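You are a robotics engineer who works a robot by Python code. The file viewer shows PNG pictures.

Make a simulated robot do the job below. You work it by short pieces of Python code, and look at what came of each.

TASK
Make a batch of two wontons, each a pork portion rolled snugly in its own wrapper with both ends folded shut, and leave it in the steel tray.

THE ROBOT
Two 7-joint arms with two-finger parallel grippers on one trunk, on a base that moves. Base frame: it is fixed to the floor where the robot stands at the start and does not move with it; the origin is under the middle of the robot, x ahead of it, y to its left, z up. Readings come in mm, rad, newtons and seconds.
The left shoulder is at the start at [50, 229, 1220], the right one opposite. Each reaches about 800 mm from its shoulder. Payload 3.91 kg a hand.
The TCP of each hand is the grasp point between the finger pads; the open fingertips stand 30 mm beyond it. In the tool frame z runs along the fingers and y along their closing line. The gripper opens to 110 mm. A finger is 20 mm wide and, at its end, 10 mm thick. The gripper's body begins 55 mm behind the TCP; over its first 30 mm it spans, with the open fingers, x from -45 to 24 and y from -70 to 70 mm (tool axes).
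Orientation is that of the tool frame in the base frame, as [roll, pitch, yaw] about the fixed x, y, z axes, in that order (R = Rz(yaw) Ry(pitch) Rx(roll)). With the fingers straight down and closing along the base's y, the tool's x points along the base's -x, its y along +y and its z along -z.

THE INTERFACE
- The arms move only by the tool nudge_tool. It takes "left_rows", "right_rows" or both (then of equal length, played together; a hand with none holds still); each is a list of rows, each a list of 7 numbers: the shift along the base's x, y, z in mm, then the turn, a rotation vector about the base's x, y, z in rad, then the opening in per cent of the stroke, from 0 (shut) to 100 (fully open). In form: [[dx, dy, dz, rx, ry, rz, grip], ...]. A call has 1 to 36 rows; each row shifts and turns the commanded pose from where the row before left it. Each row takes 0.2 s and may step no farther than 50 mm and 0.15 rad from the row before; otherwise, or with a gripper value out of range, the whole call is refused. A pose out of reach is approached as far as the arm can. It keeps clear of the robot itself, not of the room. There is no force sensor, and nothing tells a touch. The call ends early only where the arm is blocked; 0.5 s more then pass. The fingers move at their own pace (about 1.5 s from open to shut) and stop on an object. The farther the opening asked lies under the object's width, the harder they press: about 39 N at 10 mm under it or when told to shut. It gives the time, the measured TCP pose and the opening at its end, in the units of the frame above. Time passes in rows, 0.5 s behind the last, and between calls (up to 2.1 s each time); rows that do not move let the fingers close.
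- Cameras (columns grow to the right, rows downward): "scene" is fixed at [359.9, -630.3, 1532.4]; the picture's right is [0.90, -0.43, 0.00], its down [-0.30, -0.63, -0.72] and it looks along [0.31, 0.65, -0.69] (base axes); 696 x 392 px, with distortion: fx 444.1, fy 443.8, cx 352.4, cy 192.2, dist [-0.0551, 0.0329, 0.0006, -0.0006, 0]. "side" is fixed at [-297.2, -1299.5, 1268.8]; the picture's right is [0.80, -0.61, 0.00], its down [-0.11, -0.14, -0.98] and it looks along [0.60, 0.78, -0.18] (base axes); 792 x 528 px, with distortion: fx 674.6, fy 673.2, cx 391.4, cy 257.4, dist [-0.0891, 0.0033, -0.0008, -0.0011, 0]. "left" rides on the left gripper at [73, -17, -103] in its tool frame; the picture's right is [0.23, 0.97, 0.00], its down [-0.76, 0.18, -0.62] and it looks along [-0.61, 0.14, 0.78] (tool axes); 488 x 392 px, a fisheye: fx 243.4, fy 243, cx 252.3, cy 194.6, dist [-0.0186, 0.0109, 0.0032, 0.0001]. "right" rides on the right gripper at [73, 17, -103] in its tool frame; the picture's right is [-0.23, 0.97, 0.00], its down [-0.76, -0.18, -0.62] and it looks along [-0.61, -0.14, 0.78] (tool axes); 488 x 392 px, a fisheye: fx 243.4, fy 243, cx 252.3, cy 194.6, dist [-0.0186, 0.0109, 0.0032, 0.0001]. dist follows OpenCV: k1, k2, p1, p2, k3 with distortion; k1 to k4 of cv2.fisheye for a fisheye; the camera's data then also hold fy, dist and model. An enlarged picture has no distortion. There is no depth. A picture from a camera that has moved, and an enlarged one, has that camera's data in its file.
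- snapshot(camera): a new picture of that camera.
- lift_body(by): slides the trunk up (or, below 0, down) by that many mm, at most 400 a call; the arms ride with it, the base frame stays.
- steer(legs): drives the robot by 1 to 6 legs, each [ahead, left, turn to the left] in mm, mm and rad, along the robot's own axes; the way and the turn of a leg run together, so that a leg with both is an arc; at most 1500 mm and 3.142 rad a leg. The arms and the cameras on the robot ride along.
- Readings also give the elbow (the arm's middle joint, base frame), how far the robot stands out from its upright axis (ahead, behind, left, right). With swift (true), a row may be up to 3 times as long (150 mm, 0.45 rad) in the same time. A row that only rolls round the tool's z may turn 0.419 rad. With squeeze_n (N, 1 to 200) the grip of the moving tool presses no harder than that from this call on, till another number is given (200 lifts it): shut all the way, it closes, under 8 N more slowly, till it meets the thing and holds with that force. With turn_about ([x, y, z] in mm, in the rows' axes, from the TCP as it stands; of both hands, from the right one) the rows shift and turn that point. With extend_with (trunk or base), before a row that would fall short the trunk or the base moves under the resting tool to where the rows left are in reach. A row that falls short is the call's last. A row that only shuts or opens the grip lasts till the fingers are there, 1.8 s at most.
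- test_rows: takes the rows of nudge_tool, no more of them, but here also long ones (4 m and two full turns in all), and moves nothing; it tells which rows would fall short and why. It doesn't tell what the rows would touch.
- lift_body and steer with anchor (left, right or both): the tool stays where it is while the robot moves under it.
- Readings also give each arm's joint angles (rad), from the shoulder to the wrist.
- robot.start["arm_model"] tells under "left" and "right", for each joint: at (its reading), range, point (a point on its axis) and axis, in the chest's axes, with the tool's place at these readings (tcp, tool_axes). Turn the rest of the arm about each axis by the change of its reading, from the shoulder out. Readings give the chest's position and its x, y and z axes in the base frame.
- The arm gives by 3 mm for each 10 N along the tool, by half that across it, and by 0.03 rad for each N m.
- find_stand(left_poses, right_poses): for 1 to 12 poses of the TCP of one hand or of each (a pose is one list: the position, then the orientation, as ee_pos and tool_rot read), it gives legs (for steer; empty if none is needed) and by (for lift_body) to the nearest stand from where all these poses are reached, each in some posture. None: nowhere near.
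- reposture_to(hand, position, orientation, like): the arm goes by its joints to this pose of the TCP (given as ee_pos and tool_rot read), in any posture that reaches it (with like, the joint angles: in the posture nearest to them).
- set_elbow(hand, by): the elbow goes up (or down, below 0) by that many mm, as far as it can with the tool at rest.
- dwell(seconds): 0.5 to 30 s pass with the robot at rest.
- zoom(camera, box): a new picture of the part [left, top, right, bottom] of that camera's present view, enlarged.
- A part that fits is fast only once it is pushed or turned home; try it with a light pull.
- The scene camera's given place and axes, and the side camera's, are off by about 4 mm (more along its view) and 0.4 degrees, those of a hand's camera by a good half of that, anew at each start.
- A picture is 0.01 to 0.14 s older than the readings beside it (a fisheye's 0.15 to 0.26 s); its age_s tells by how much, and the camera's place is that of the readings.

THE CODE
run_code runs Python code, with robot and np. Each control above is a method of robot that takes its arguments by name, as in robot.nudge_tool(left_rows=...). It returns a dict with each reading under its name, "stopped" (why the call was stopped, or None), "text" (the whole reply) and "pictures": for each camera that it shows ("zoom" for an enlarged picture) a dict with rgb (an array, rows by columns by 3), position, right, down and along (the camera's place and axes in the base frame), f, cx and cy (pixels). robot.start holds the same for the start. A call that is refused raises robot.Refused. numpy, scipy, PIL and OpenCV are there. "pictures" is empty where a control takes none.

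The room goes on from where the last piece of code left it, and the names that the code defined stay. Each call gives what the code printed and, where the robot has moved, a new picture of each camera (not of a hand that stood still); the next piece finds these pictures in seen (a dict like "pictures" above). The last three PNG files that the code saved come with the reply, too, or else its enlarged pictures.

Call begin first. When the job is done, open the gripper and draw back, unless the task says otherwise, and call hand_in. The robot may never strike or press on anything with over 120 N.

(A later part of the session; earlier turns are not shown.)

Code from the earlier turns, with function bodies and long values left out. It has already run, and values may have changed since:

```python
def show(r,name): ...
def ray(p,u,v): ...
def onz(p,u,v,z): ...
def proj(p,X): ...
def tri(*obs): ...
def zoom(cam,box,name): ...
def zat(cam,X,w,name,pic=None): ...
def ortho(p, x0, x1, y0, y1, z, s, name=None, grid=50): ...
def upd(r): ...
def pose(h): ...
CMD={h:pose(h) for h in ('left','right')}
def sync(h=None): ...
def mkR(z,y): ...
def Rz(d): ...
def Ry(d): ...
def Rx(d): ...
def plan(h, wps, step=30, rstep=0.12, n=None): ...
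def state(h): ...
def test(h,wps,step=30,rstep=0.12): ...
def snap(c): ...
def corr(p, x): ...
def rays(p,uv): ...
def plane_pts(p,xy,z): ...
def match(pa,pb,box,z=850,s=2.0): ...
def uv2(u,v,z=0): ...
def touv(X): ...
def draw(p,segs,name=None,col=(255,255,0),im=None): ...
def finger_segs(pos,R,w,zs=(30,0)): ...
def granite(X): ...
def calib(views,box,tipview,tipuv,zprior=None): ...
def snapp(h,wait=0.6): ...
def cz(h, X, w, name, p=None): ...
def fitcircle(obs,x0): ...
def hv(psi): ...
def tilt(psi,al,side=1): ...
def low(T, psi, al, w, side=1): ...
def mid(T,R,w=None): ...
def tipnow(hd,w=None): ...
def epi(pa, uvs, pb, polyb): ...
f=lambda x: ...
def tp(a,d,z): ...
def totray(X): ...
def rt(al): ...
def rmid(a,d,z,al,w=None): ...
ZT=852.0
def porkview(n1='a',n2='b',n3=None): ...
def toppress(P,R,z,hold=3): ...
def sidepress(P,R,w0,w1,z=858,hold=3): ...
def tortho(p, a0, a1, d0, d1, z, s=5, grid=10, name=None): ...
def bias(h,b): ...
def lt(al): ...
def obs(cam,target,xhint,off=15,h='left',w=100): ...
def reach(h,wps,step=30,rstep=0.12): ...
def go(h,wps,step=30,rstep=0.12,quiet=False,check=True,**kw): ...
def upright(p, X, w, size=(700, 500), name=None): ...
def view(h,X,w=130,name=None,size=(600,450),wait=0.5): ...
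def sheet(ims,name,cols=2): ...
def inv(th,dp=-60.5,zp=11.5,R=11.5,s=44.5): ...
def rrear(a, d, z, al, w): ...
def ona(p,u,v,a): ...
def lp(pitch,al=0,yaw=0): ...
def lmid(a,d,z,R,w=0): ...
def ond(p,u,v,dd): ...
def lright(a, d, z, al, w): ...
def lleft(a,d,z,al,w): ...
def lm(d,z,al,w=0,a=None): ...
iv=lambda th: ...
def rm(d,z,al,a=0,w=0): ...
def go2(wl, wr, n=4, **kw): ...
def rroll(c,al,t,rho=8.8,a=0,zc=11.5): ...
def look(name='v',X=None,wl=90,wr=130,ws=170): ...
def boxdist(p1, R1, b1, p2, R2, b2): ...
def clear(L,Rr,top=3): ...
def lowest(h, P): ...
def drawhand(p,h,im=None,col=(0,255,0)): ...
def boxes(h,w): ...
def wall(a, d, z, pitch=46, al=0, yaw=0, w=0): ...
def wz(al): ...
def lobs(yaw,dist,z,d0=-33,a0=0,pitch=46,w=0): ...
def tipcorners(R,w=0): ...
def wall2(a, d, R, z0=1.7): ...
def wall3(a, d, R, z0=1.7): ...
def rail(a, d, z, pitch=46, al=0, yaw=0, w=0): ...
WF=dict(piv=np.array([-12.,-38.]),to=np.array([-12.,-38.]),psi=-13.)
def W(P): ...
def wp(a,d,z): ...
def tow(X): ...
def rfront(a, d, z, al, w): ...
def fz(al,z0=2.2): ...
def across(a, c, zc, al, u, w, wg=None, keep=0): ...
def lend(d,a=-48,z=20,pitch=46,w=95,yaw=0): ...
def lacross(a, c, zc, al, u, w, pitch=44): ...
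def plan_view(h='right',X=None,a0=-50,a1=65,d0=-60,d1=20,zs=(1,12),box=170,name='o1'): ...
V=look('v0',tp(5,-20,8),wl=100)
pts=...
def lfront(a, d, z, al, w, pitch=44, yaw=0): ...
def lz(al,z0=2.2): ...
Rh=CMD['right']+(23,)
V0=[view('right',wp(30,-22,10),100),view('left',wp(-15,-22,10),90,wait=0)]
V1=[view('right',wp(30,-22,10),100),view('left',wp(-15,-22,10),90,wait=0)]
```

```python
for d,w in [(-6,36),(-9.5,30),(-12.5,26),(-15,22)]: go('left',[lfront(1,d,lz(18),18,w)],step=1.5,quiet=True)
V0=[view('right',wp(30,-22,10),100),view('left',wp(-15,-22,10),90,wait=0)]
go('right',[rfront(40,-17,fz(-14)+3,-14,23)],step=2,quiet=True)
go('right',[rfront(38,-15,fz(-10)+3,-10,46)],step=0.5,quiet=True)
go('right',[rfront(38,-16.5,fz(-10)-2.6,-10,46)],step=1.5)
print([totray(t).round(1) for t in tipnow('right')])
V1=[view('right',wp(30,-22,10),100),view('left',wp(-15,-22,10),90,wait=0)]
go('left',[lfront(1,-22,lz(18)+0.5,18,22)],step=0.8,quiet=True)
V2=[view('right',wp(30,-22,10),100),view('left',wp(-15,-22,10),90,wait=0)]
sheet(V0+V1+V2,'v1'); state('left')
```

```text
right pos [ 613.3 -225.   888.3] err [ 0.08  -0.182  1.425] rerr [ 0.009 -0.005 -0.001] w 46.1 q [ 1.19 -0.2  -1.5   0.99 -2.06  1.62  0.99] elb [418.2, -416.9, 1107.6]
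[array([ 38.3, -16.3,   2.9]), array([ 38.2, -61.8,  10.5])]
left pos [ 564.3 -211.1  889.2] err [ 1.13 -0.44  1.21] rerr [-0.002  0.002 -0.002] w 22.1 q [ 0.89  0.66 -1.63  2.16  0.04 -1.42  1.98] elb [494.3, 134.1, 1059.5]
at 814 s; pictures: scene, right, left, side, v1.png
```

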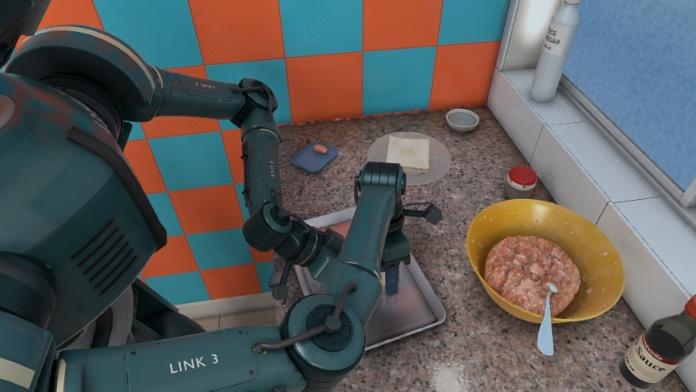

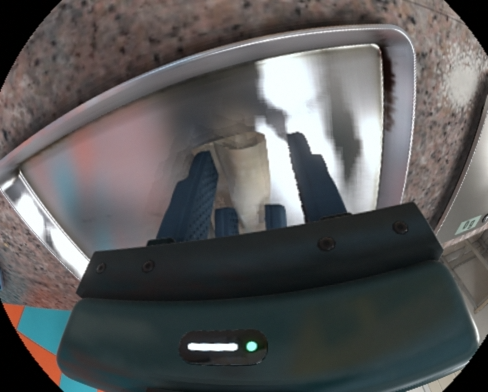

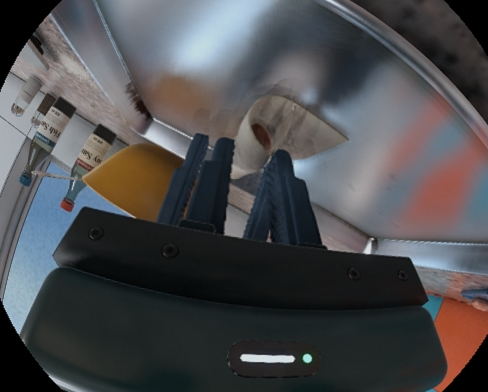

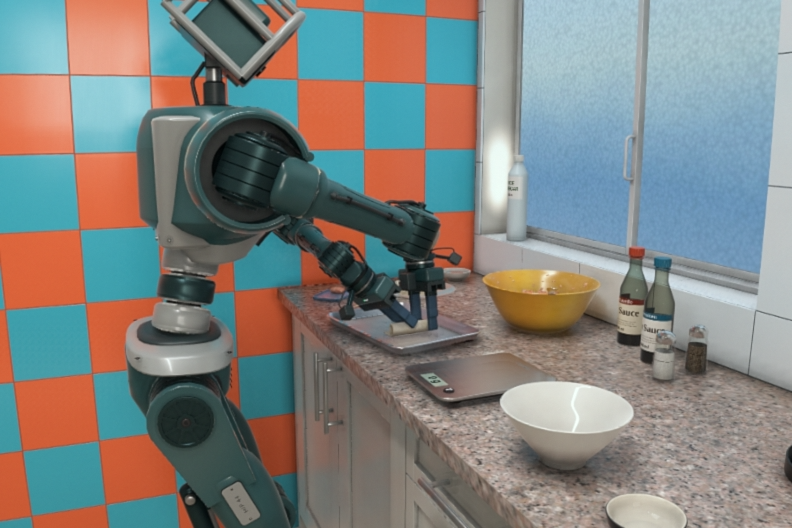

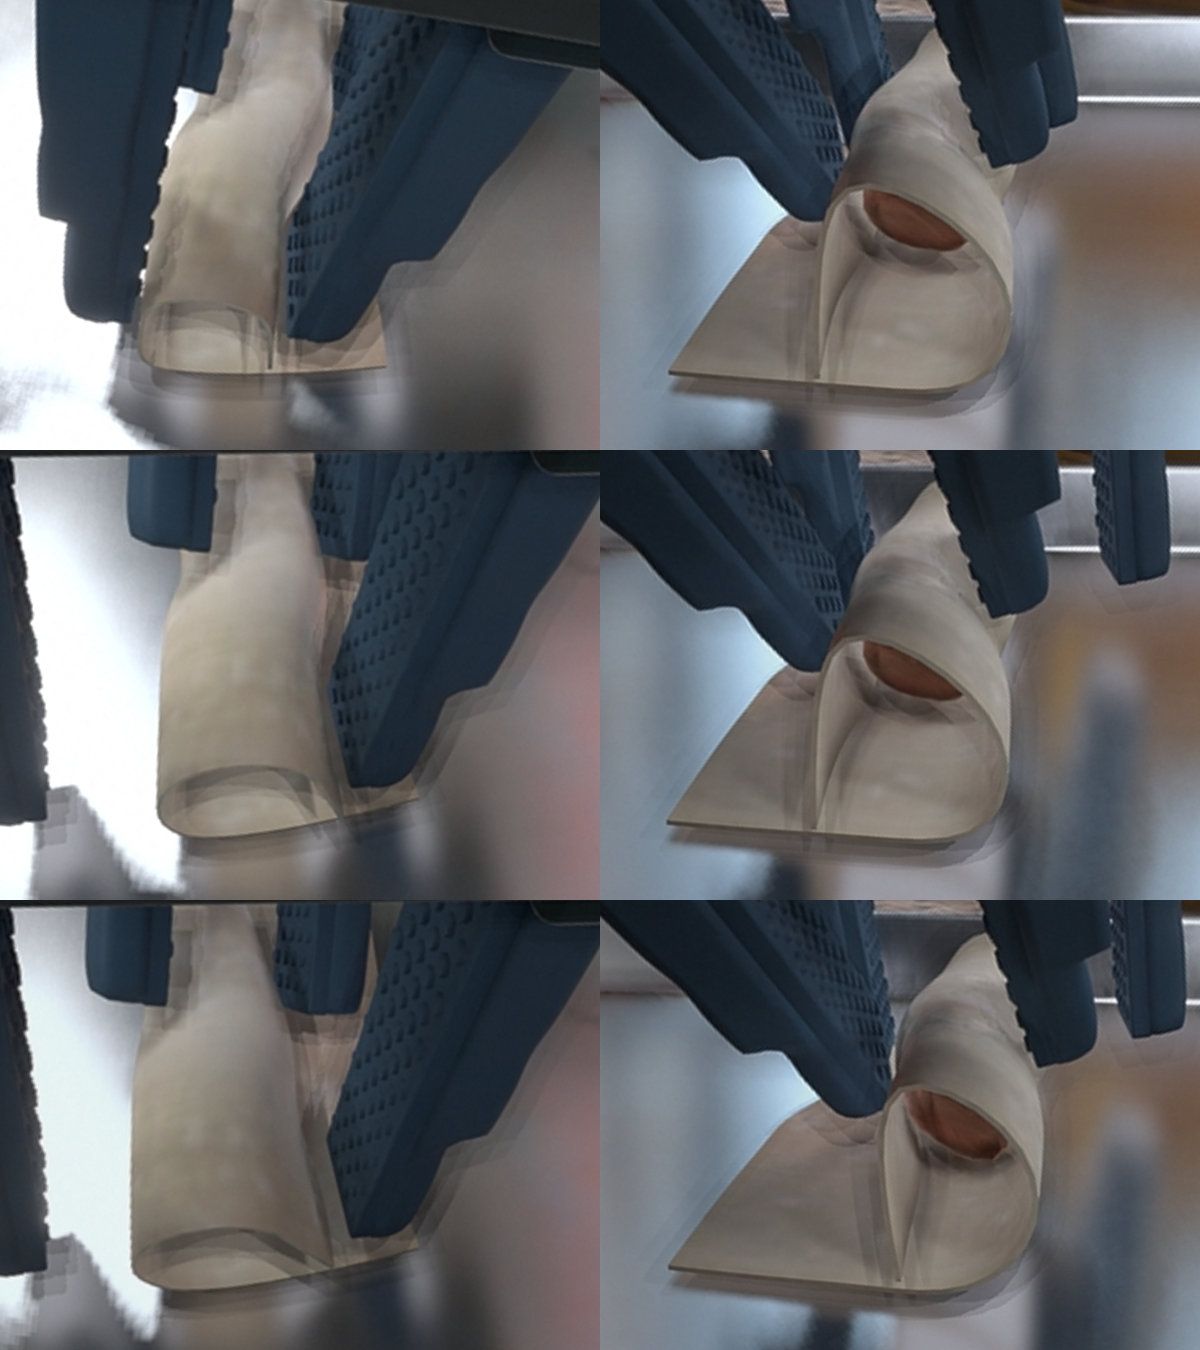

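```python
go('left',[lfront(1,-26,lz(18)+0.5,18,22)],step=0.8,quiet=True)
go('left',[lfront(1,-26,lz(18)-3.4,18,22)],step=1)
V0=[view('right',wp(30,-28,10),100),view('left',wp(-15,-28,10),90,wait=0)]
go('right',[rfront(38,-15.5,fz(-6)+0.7,-6,46)],step=1.5,quiet=True)
go('right',[rfront(38,-22,fz(-6)+0.5,-6,36),rfront(38,-28,fz(-8)+0.5,-8,27)],step=0.6,rstep=0.025,quiet=True)
V1=[view('right',wp(30,-28,10),100),view('left',wp(-15,-28,10),90,wait=0)]
go('right',[rfront(38,-33,fz(-18)+0.5,-18,18)],step=0.6,rstep=0.025)
V2=[view('right',wp(30,-28,10),100),view('left',wp(-15,-28,10),90,wait=0)]
sheet(V0+V1+V2,'v1')
```

```text
left pos [ 562.6 -214.   886.4] err [-0.257  0.648  2.31 ] rerr [-0.001  0.001 -0.001] w 22.2 q [ 0.88  0.65 -1.63  2.14  0.03 -1.42  1.98] elb [493.3, 128.9, 1053.9]
right pos [ 614.1 -224.9  887.4] err [ 0.751 -1.729 -1.703] rerr [ 0.004 -0.004 -0.001] w 18.5 q [ 1.21 -0.3  -1.57  0.87 -2.08  1.69  0.99] elb [419.7, -386.4, 1116.5]
at 822 s; pictures: scene, right, left, side, v1.png
```

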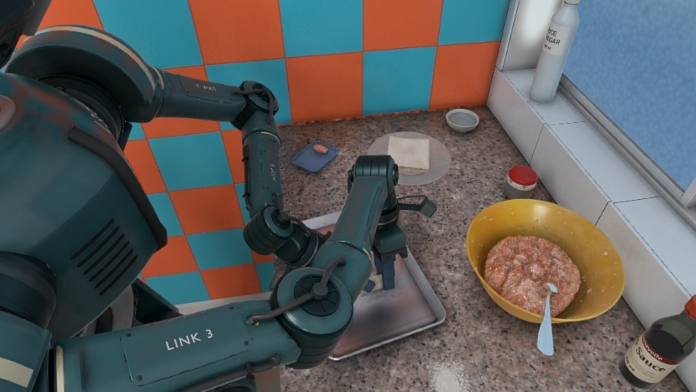

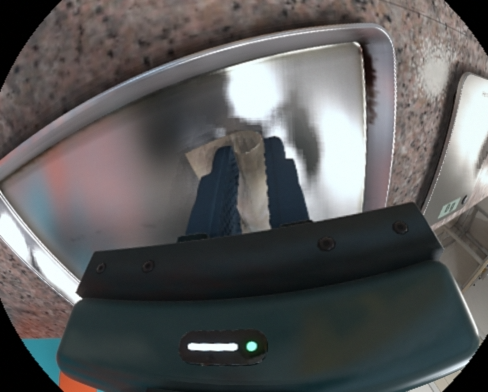

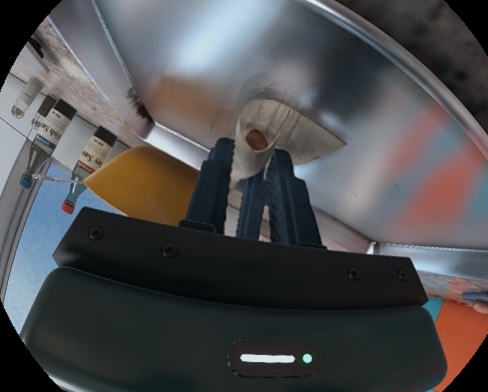

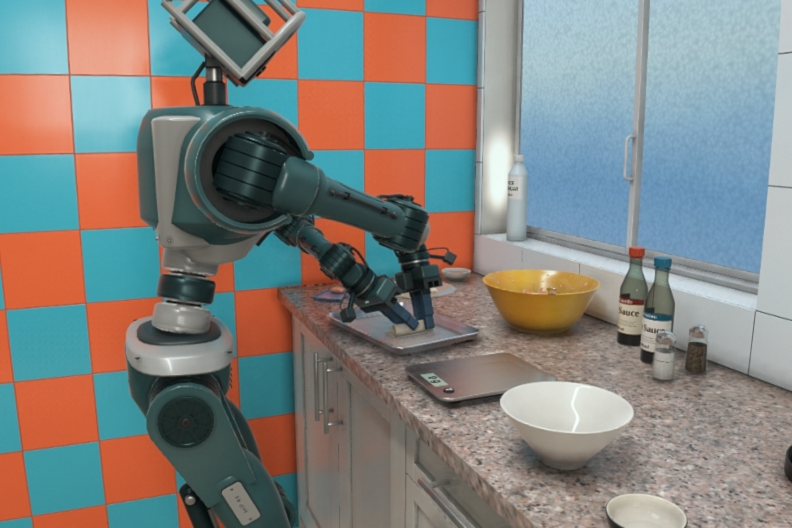

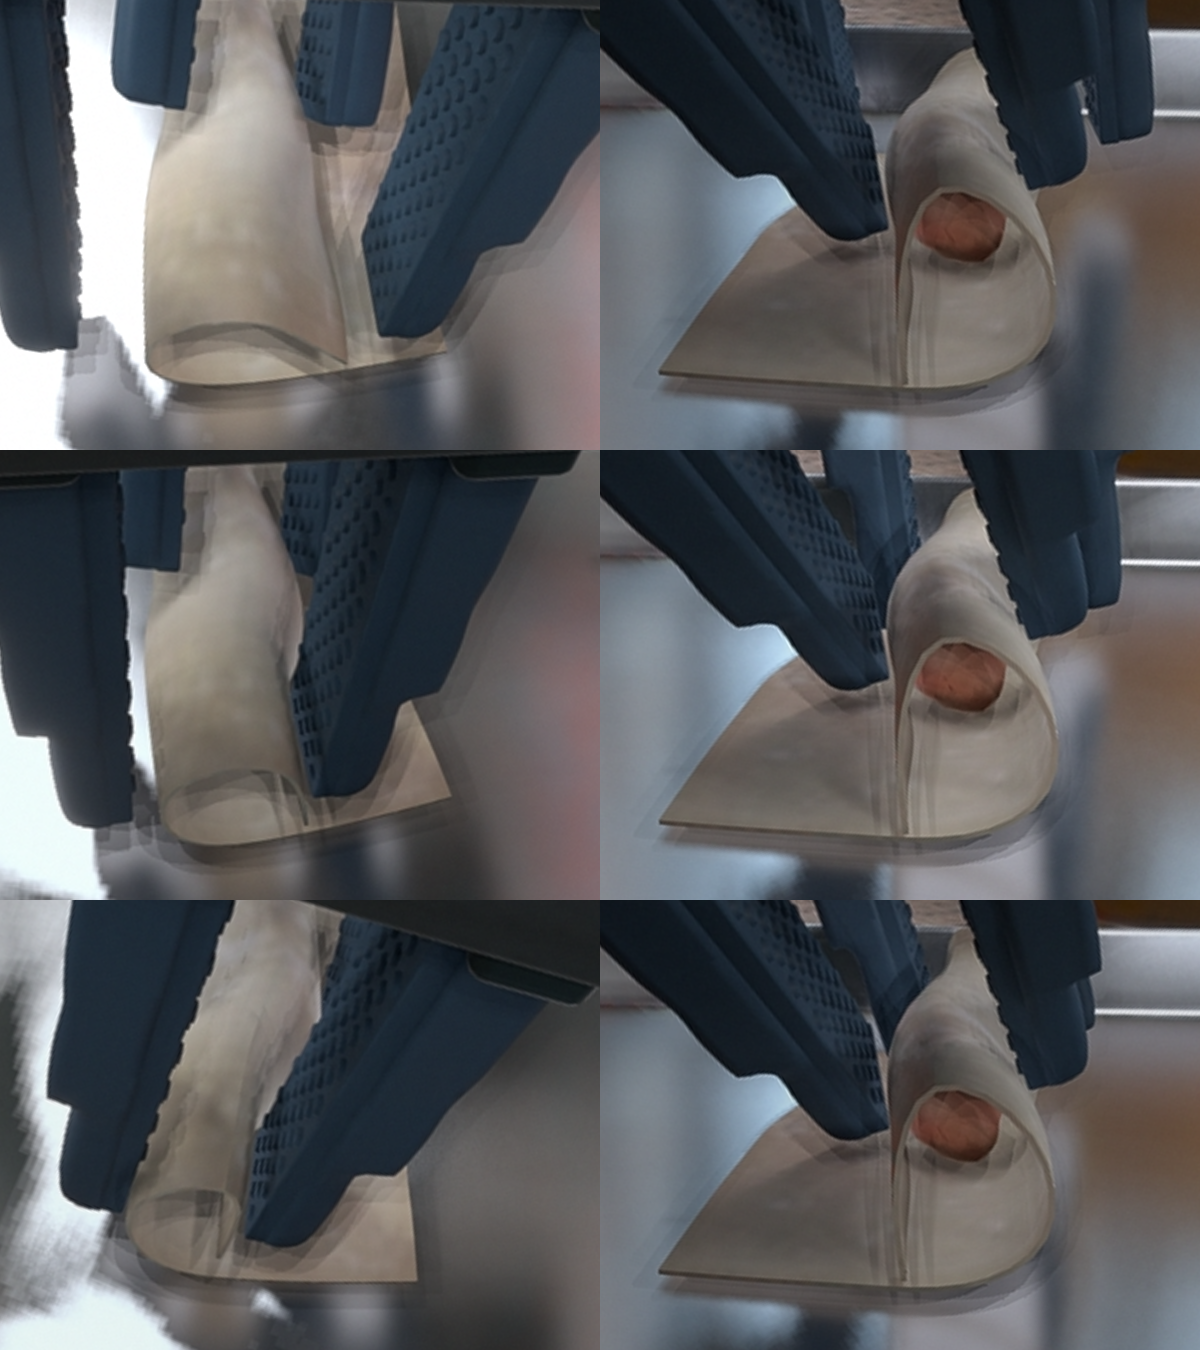

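```python
go('left',[lfront(1,-26,lz(18)+0.5,18,22)],step=2,quiet=True)
go('left',[lfront(1,-17,lz(18)+1,18,40)],step=1.5,quiet=True)
go('left',[lfront(1,-10,30,18,40),rail(5,-48,38,44,-10,0,40)],step=6,rstep=0.08,quiet=True)
go('left',[rail(5,-48,36,44,-10,0,6)],step=0.4,quiet=True)
V0=[view('right',wp(30,-35,10),100),view('left',wp(-15,-35,10),100,wait=0)]
V1=[view('side',wp(0,-35,10),150,wait=0),view('scene',wp(0,-35,10),150,wait=0)]
sheet(V0+V1,'v1'); state('left')
```

```text
left pos [ 564.4 -240.4  917.2] err [-0.472 -0.376  1.449] rerr [ 0.001  0.003 -0.003] w 6.6 q [ 1.05  0.34 -1.65  1.98  0.3  -1.88  1.7 ] elb [528.2, 29.9, 1070.2]
at 829 s; pictures: scene, left, side, v1.png
```

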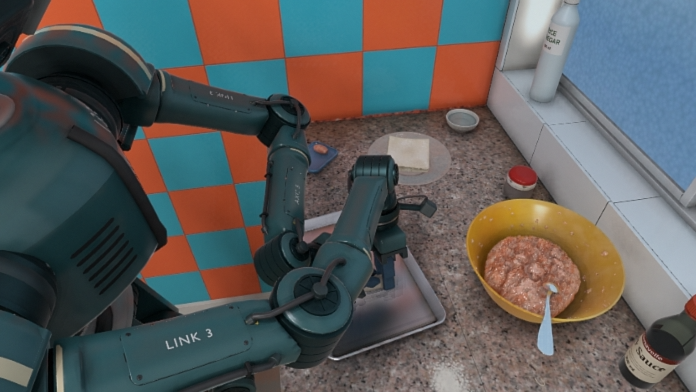

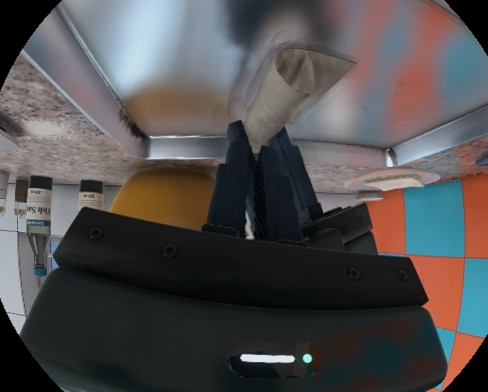

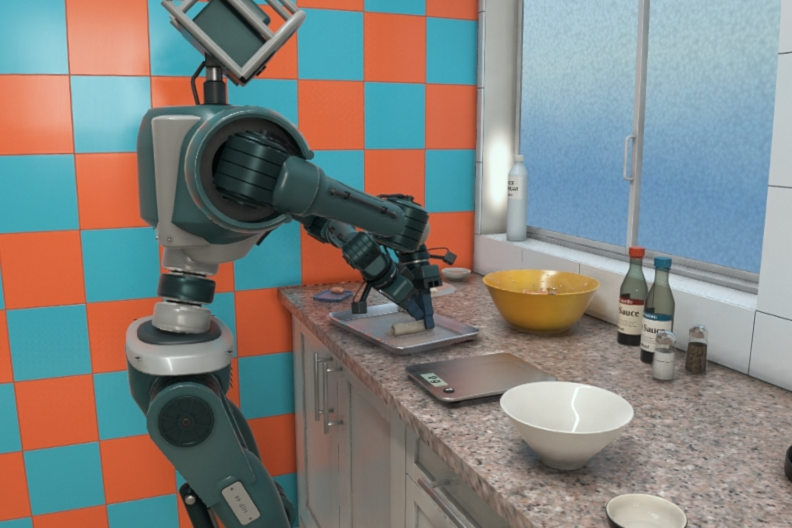

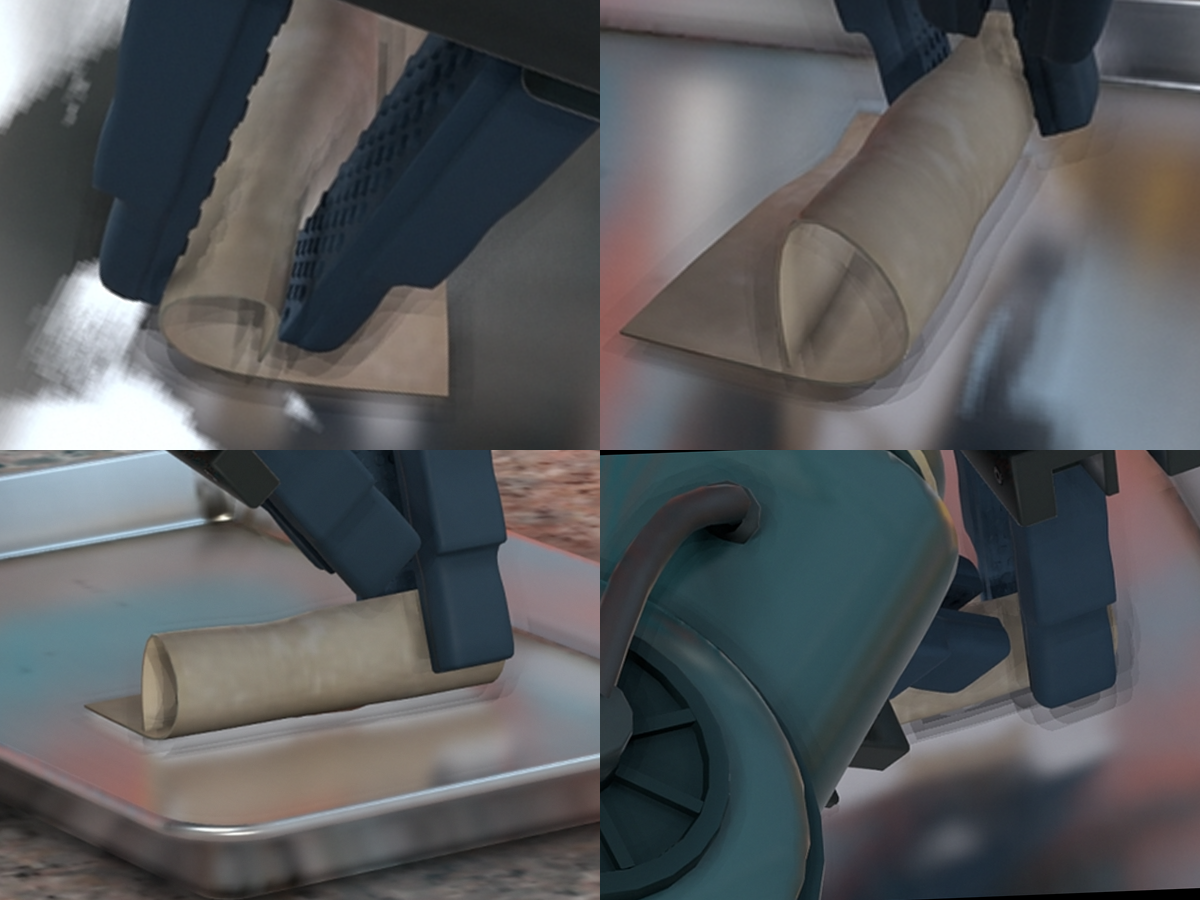

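```python
WF.update(piv=np.array([3.,-36.5]),to=np.array([3.,-36.5]),psi=-9.)
def lroll(c,al,t,rho=7.9,a=4,zc=11.5,w=6):
    s,co=np.sin(np.radians(al)),np.cos(np.radians(al))
    return W(rail(a,c+rho*s+t*co,zc+rho*co-t*s,44,al,0,w))
Rh=CMD['right']+(18,)
print(clear(lroll(-36.5,-10,-10.5),Rh),clear(lroll(-28.5,-4,-3.7),rfront(38,-22,fz(-18)+1,-18,36)))
go('left',[lroll(-39.5,-10,-10.5,16),lroll(-39,-10,-10.5,12)],step=2,rstep=0.05,quiet=True)
go('left',[lroll(-35.5,-10,-9.5,8.3)],step=0.8,quiet=True)
V0=[view('right',wp(30,-33,10),100),view('left',wp(-15,-33,10),100,wait=0)]
go('right',[rfront(38,-31.5,fz(-18)+1.3,-18,32)],step=0.2,quiet=True)
go2([lroll(-32,-8,-6.4)],[rfront(38,-27,fz(-18)+1.3,-18,32)],n=8)
V1=[view('right',wp(30,-33,10),100),view('left',wp(-15,-33,10),100,wait=0)]
go2([lroll(-28,-4,-3.2)],[rfront(38,-21,fz(-16)+1.3,-16,36)],n=8)
V2=[view('right',wp(30,-30,10),100),view('left',wp(-15,-30,10),100,wait=0)]
sheet(V0+V1+V2,'v1')
```

```text
[(10.1, 'tipA', 'fA'), (11.7, 'tipA', 'tipA'), (12.2, 'tipB', 'fA')] [(5.3, 'box', 'box'), (11.5, 'tipB', 'fA'), (11.6, 'tipA', 'fB')]
L [ 10.144 -41.024  26.956] R [ 38.234 -43.755  10.526]
L [ 10.207 -32.316  26.293] R [ 39.376 -40.591   8.633]
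at 844 s; pictures: scene, right, left, side, v1.png
```

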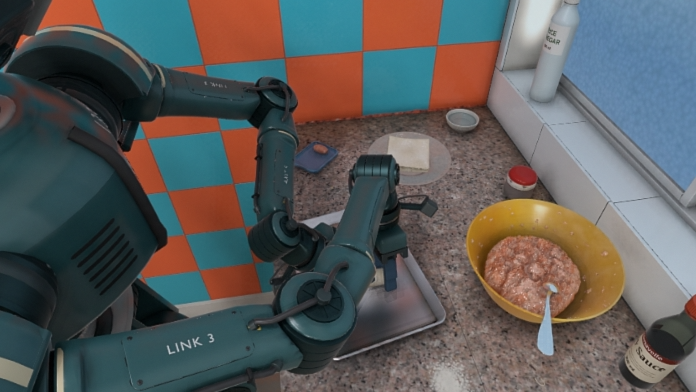

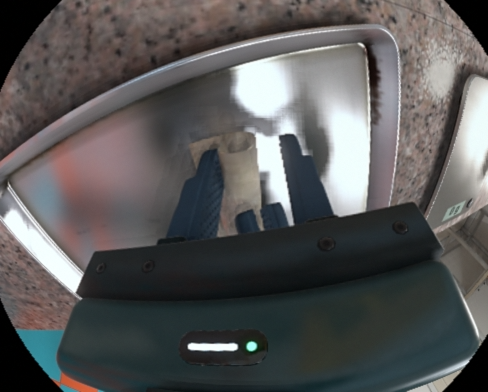

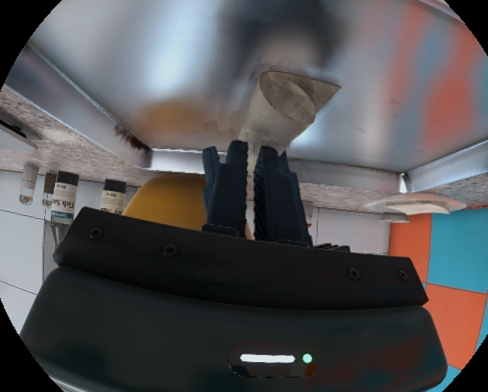

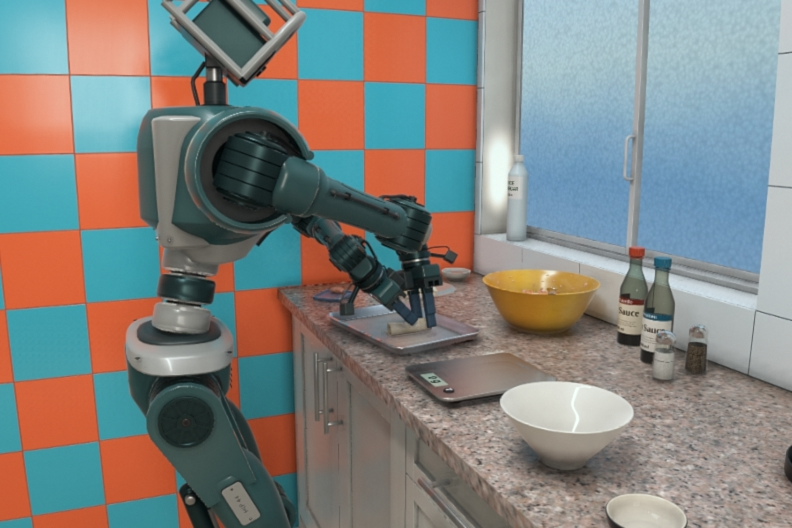

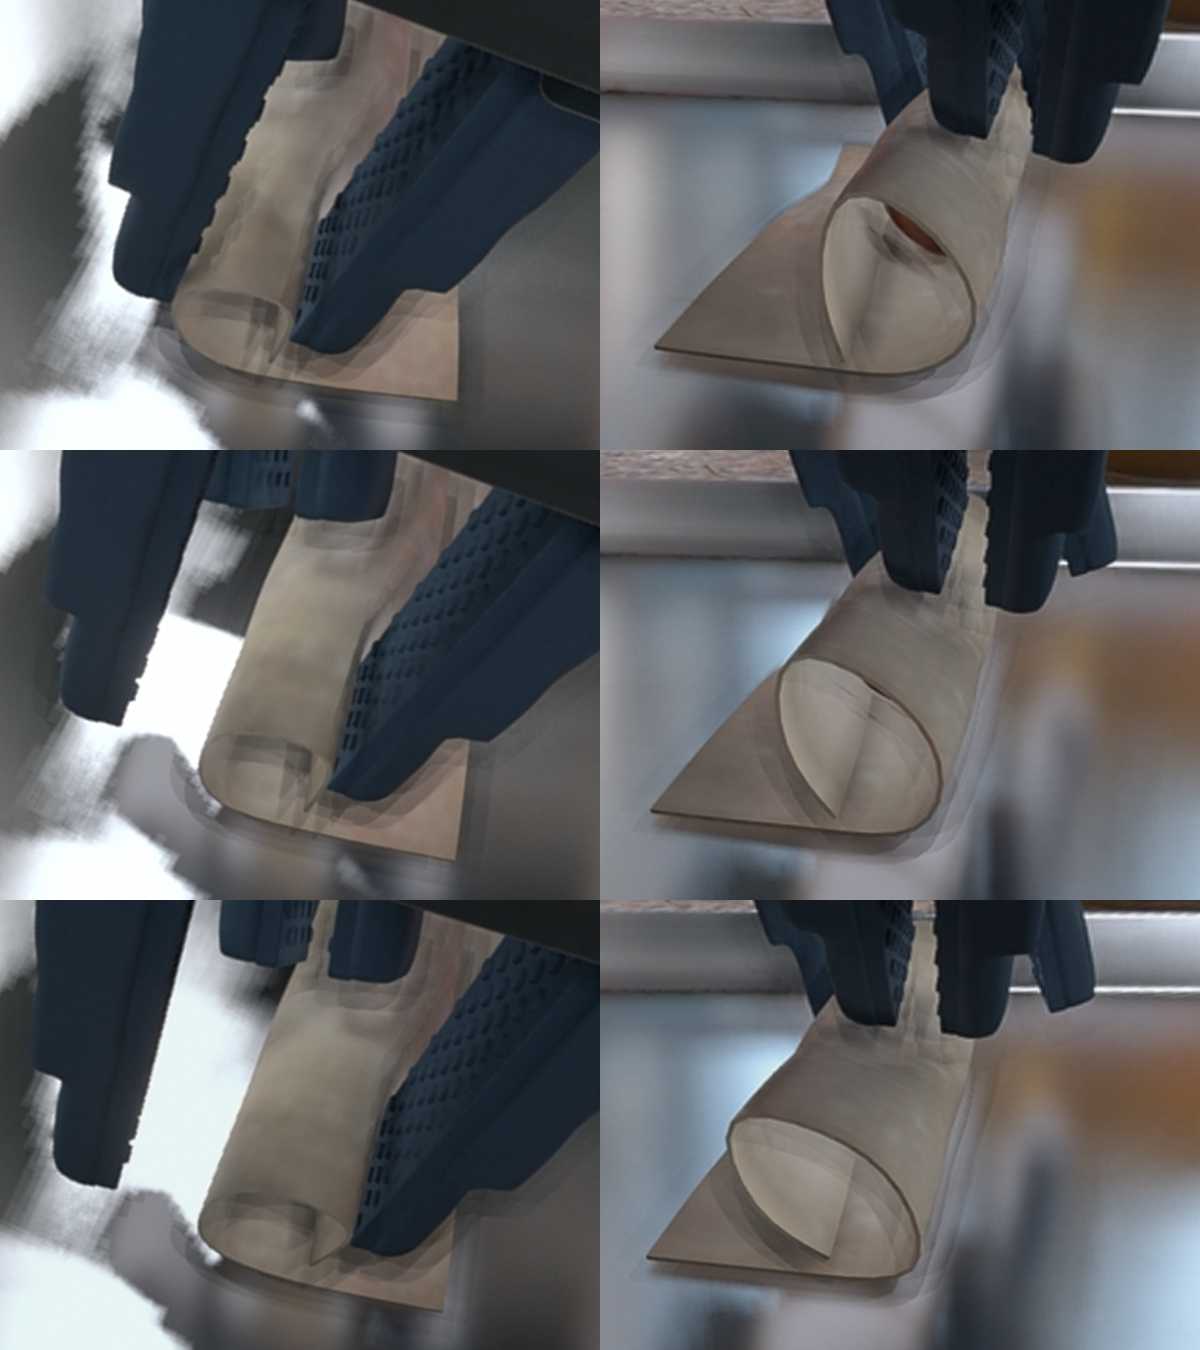

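```python
go('right',[rfront(39,-10,fz(-12)+3,-12,48),rfront(50,0,36,-10,56),rmid(70,-24,46,-3,70)],step=6,quiet=True)
V0=[view('right',wp(20,-28,10),110),view('left',wp(-15,-28,10),100,wait=0)]
go('left',[lroll(-24.5,-2,-0.1,7.5),lroll(-21.5,0,2.5,7.6)],step=0.8,quiet=True)
V1=[view('right',wp(20,-24,10),110),view('left',wp(-15,-24,10),100,wait=0)]
go('left',[lroll(-16,5,7,8.0)],step=0.8,quiet=True)
V2=[view('right',wp(20,-20,10),110),view('left',wp(-15,-20,10),100,wait=0)]
sheet(V0+V1+V2,'v1')
```

```text
at 856 s; pictures: scene, right, left, side, v1.png
```

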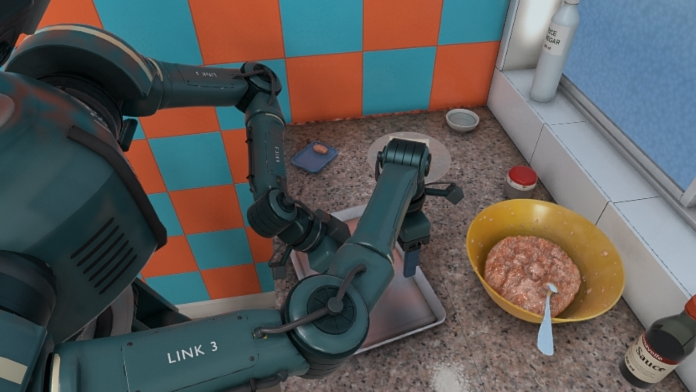

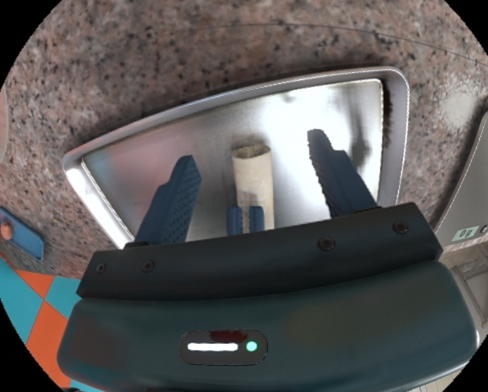

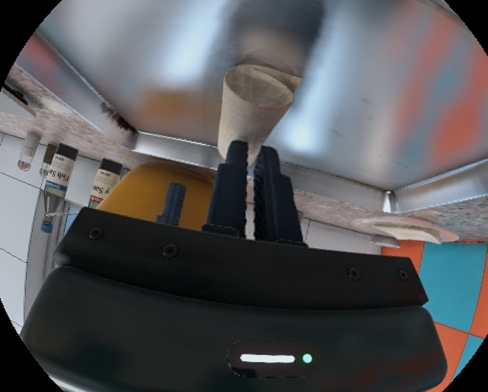

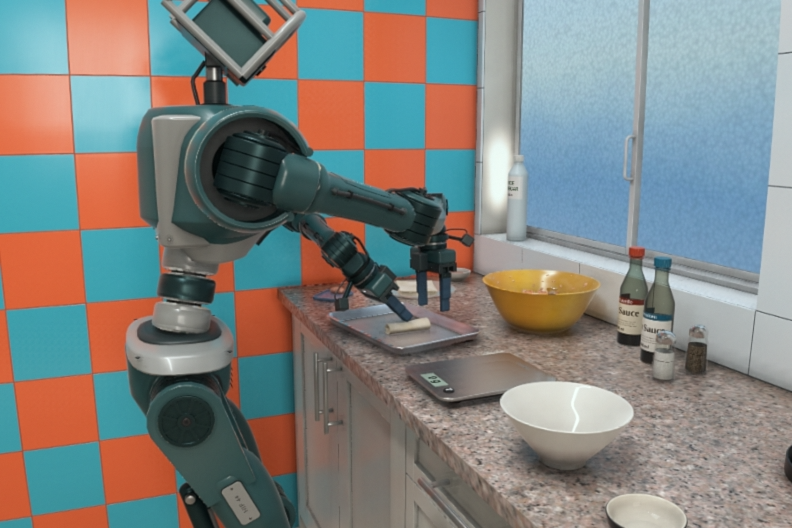

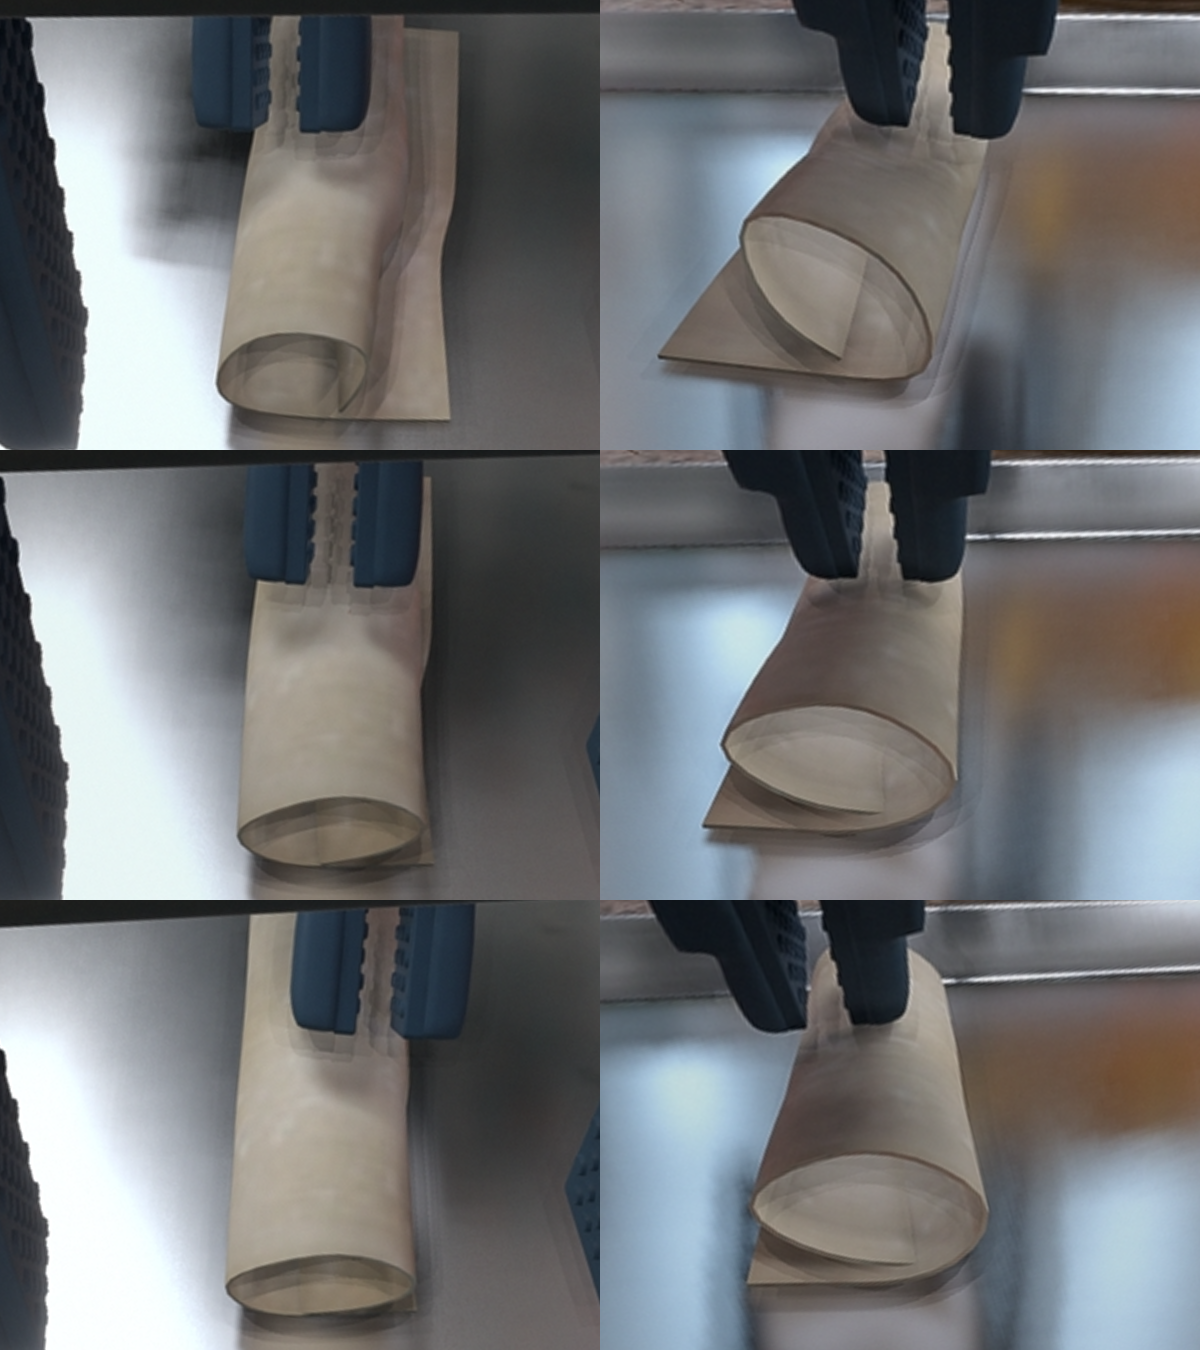

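```python
go('left',[lroll(-12.5,8,10,7.8)],step=0.8,quiet=True)
V0=[view('right',wp(20,-18,10),110),view('left',wp(-15,-18,10),100,wait=0)]
go('left',[lroll(-13.5,8,9,11)],step=0.5,quiet=True)
V1=[view('right',wp(20,-18,10),110),view('left',wp(-15,-18,10),100,wait=0)]
sheet(V0+V1,'v1')
```

```text
at 861 s; pictures: scene, left, side, v1.png
```

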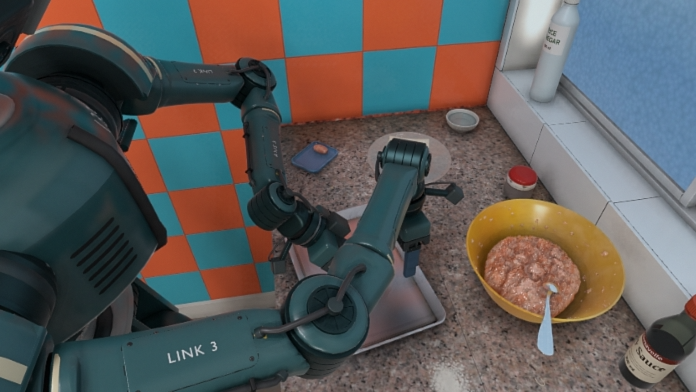

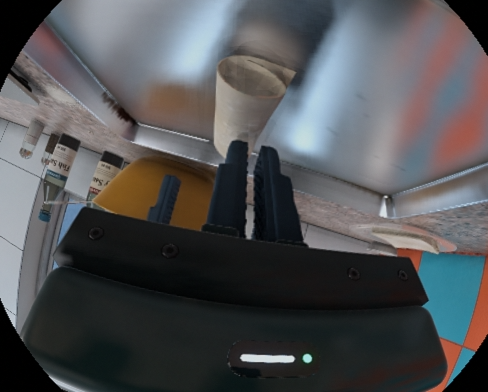

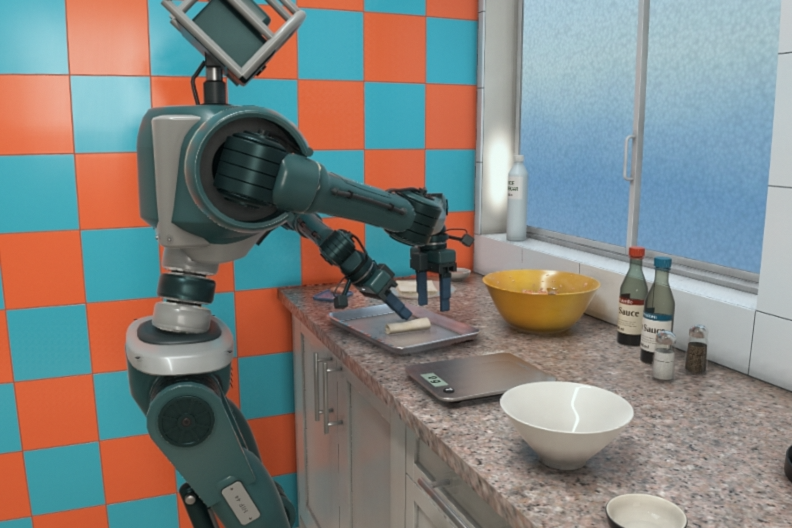

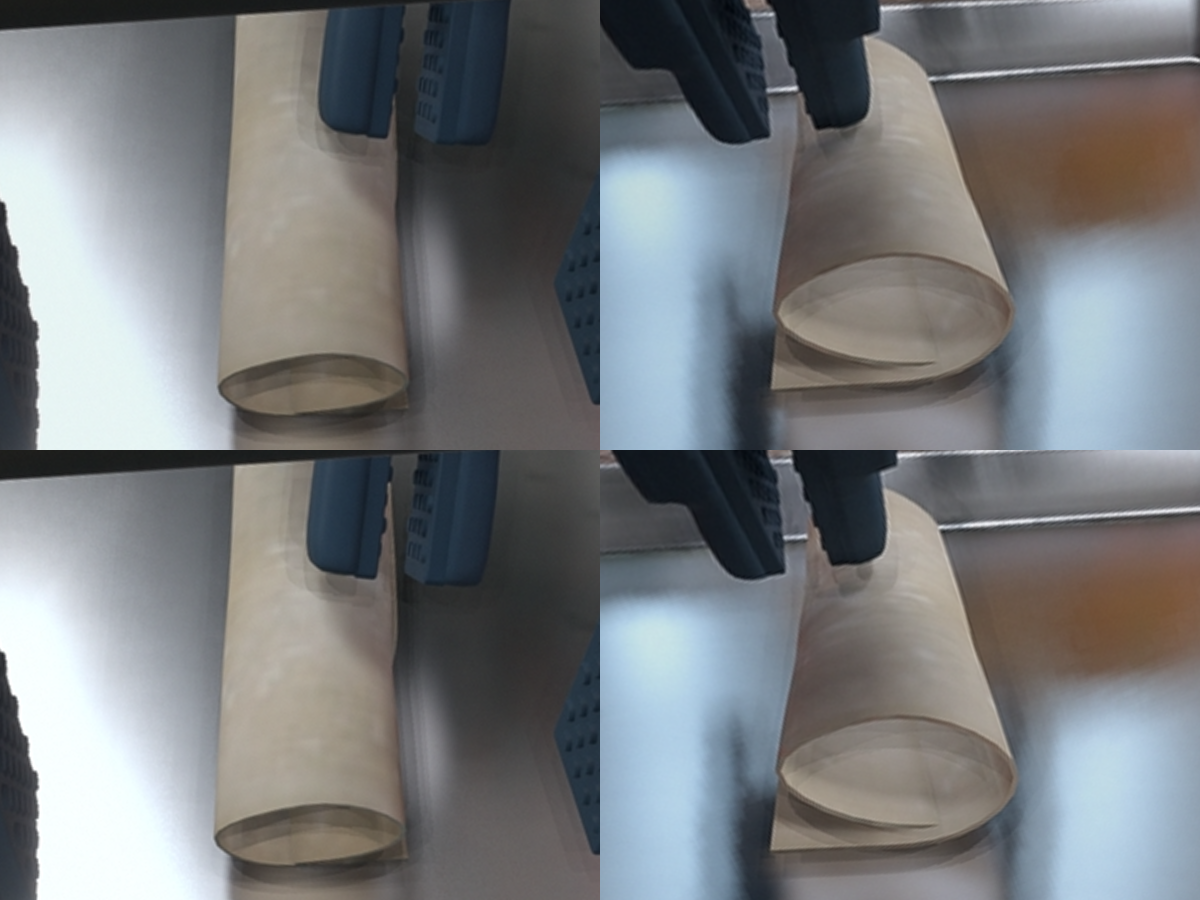

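```python
go('left',[lroll(-13.5,8,9,16)],step=1,quiet=True)
go('left',[lmid(-30,-5,48,lp(46,0,-7),40),lmid(-50,8,36,lp(46,0,-7),95),lmid(-52,8,21,lp(46,0,-7),95)],step=6,quiet=True)
upd(robot.dwell(seconds=3))
V=look('v0',tp(0,-18,8),wl=70)
z=plan_view(a0=-55,a1=65,d0=-50,d1=20,zs=(1,9))
```

```text
cam [143. -38. 178.]
at 870 s; pictures: scene, left, side, v0.png, o1.png
```

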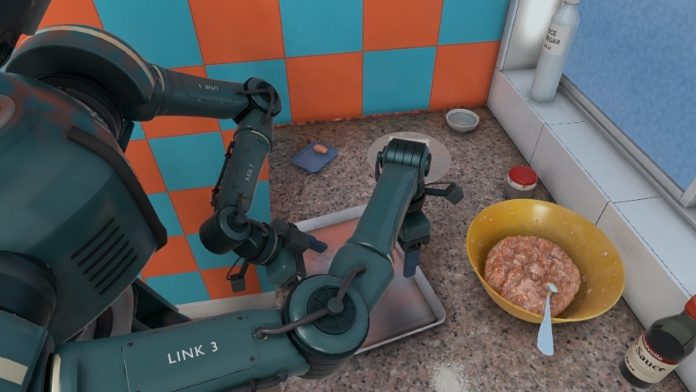

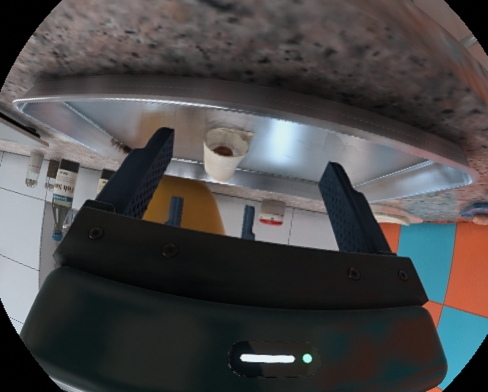

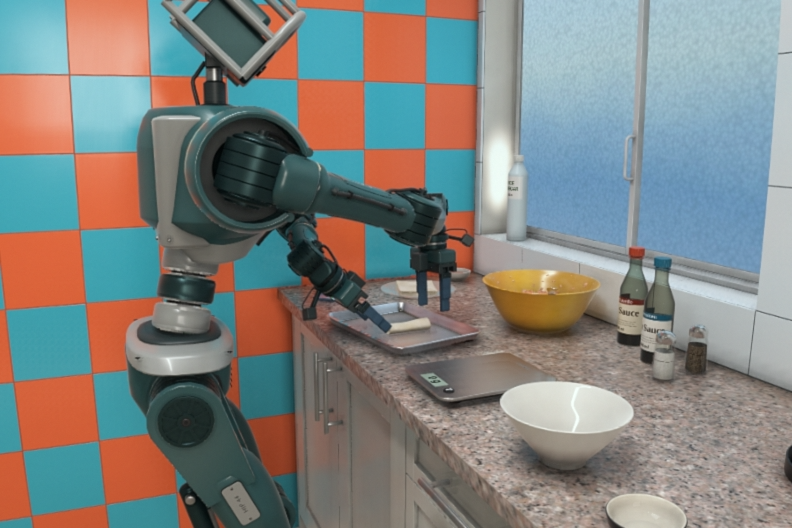

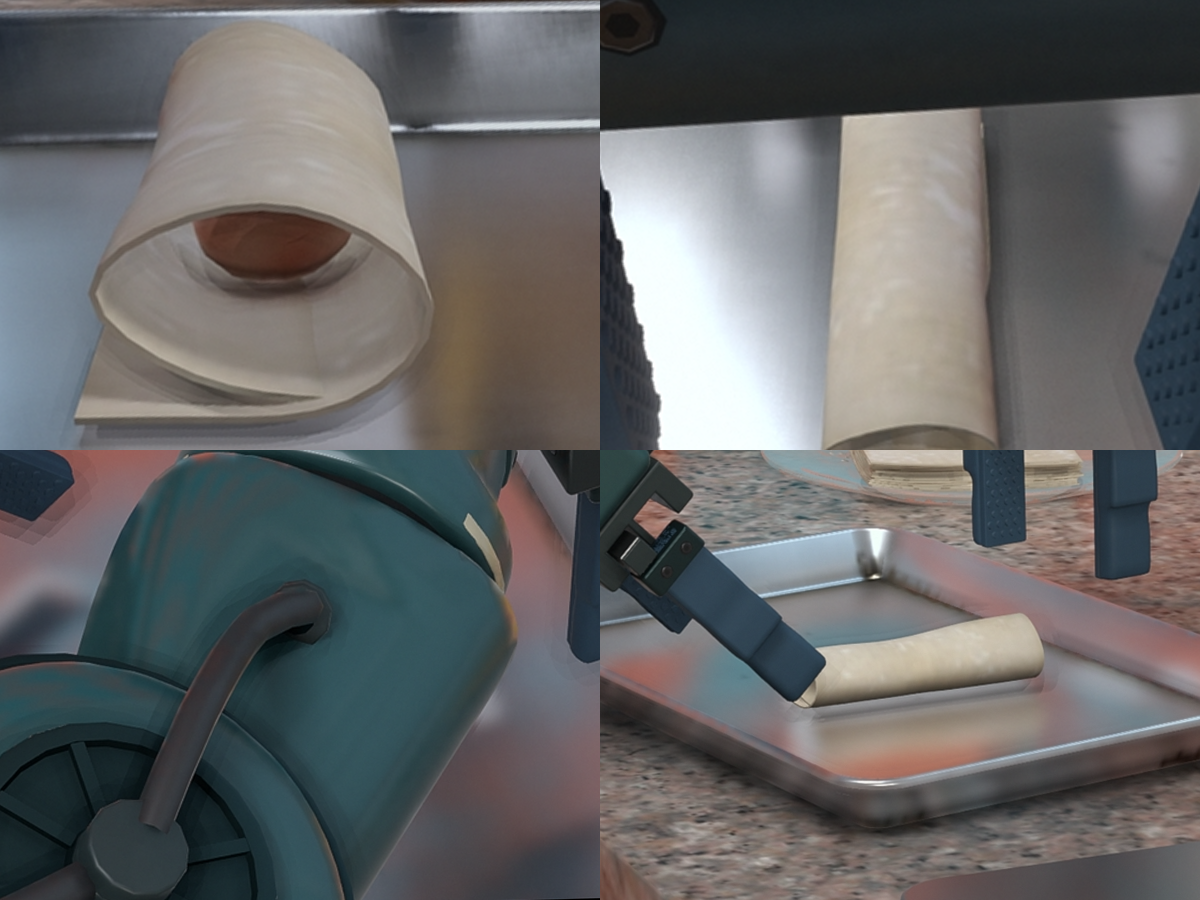

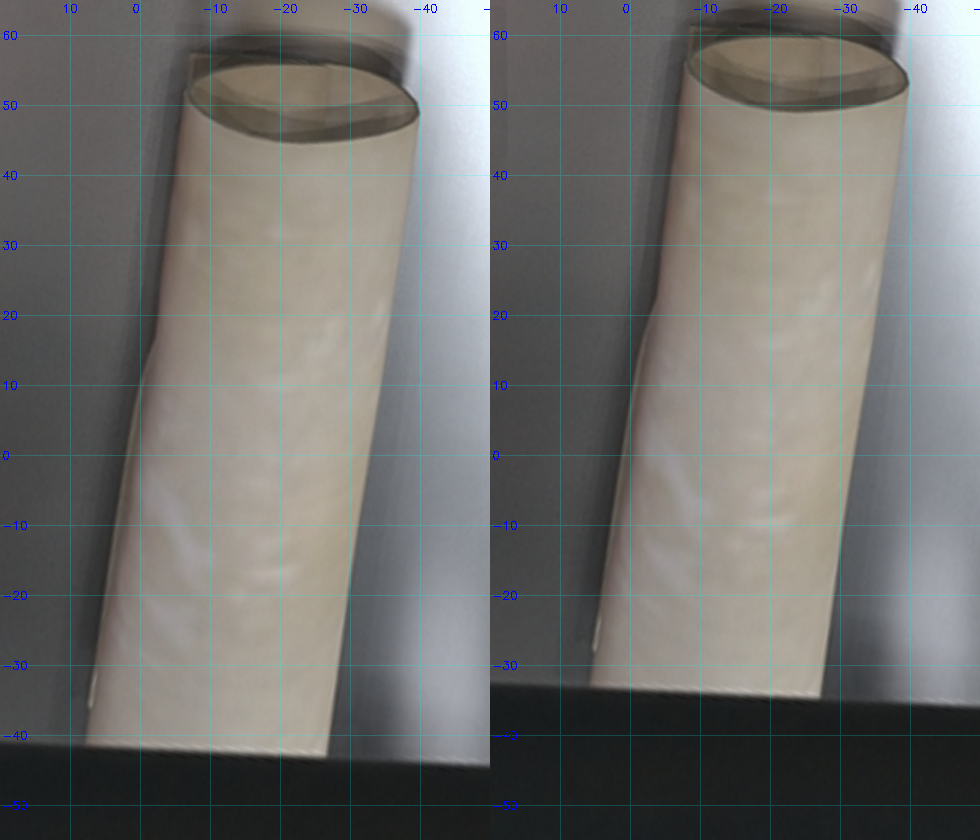

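```python
v=V[0]
print('tail corner',totray(onz(v,77,417,ZT+1.3)).round(1),'bottom',totray(onz(v,270,418,ZT+1.3)).round(1))
for n,(u,w_) in dict(top=(265,207),front=(93,295),back=(432,305),lip=(322,397)).items(): print(n,ona(v,u,w_,-39).round(1))
for zz in (4,6,8): print('pork near bottom',zz,totray(onz(v,275,278,ZT+zz)).round(1))
def rtop(a,d,z,yaw,w=0): return mid(tp(a,d,z),Rz(yaw)*rt(0),w)
for y0,y1 in [(-8,-90),(-8,90),(82,0),(-98,0)]:
    ok,t=reach('right',[rtop(9,-17,50,y0),rtop(9,-17,18,y0),rtop(0,-45,18,y1)],30,0.15); print(y0,y1,ok,'' if ok else t[:300])
```

```text
tail corner [-41.5   9.1   1.3] bottom [-44.4  -8.6   1.3]
top [-39.   -8.9  20.2]
front [-39.    7.2  12.3]
back [-39.  -25.    9.9]
lip [-39.  -14.4   1.1]
pork near bottom 4 [ -7.8 -14.    4. ]
pork near bottom 6 [-14.6 -13.1   6. ]
pork near bottom 8 [-21.3 -12.2   8. ]
-8 -90 True 
-8 90 True 
82 0 True 
-98 0 True
at 870 s; pictures: scene, side
```

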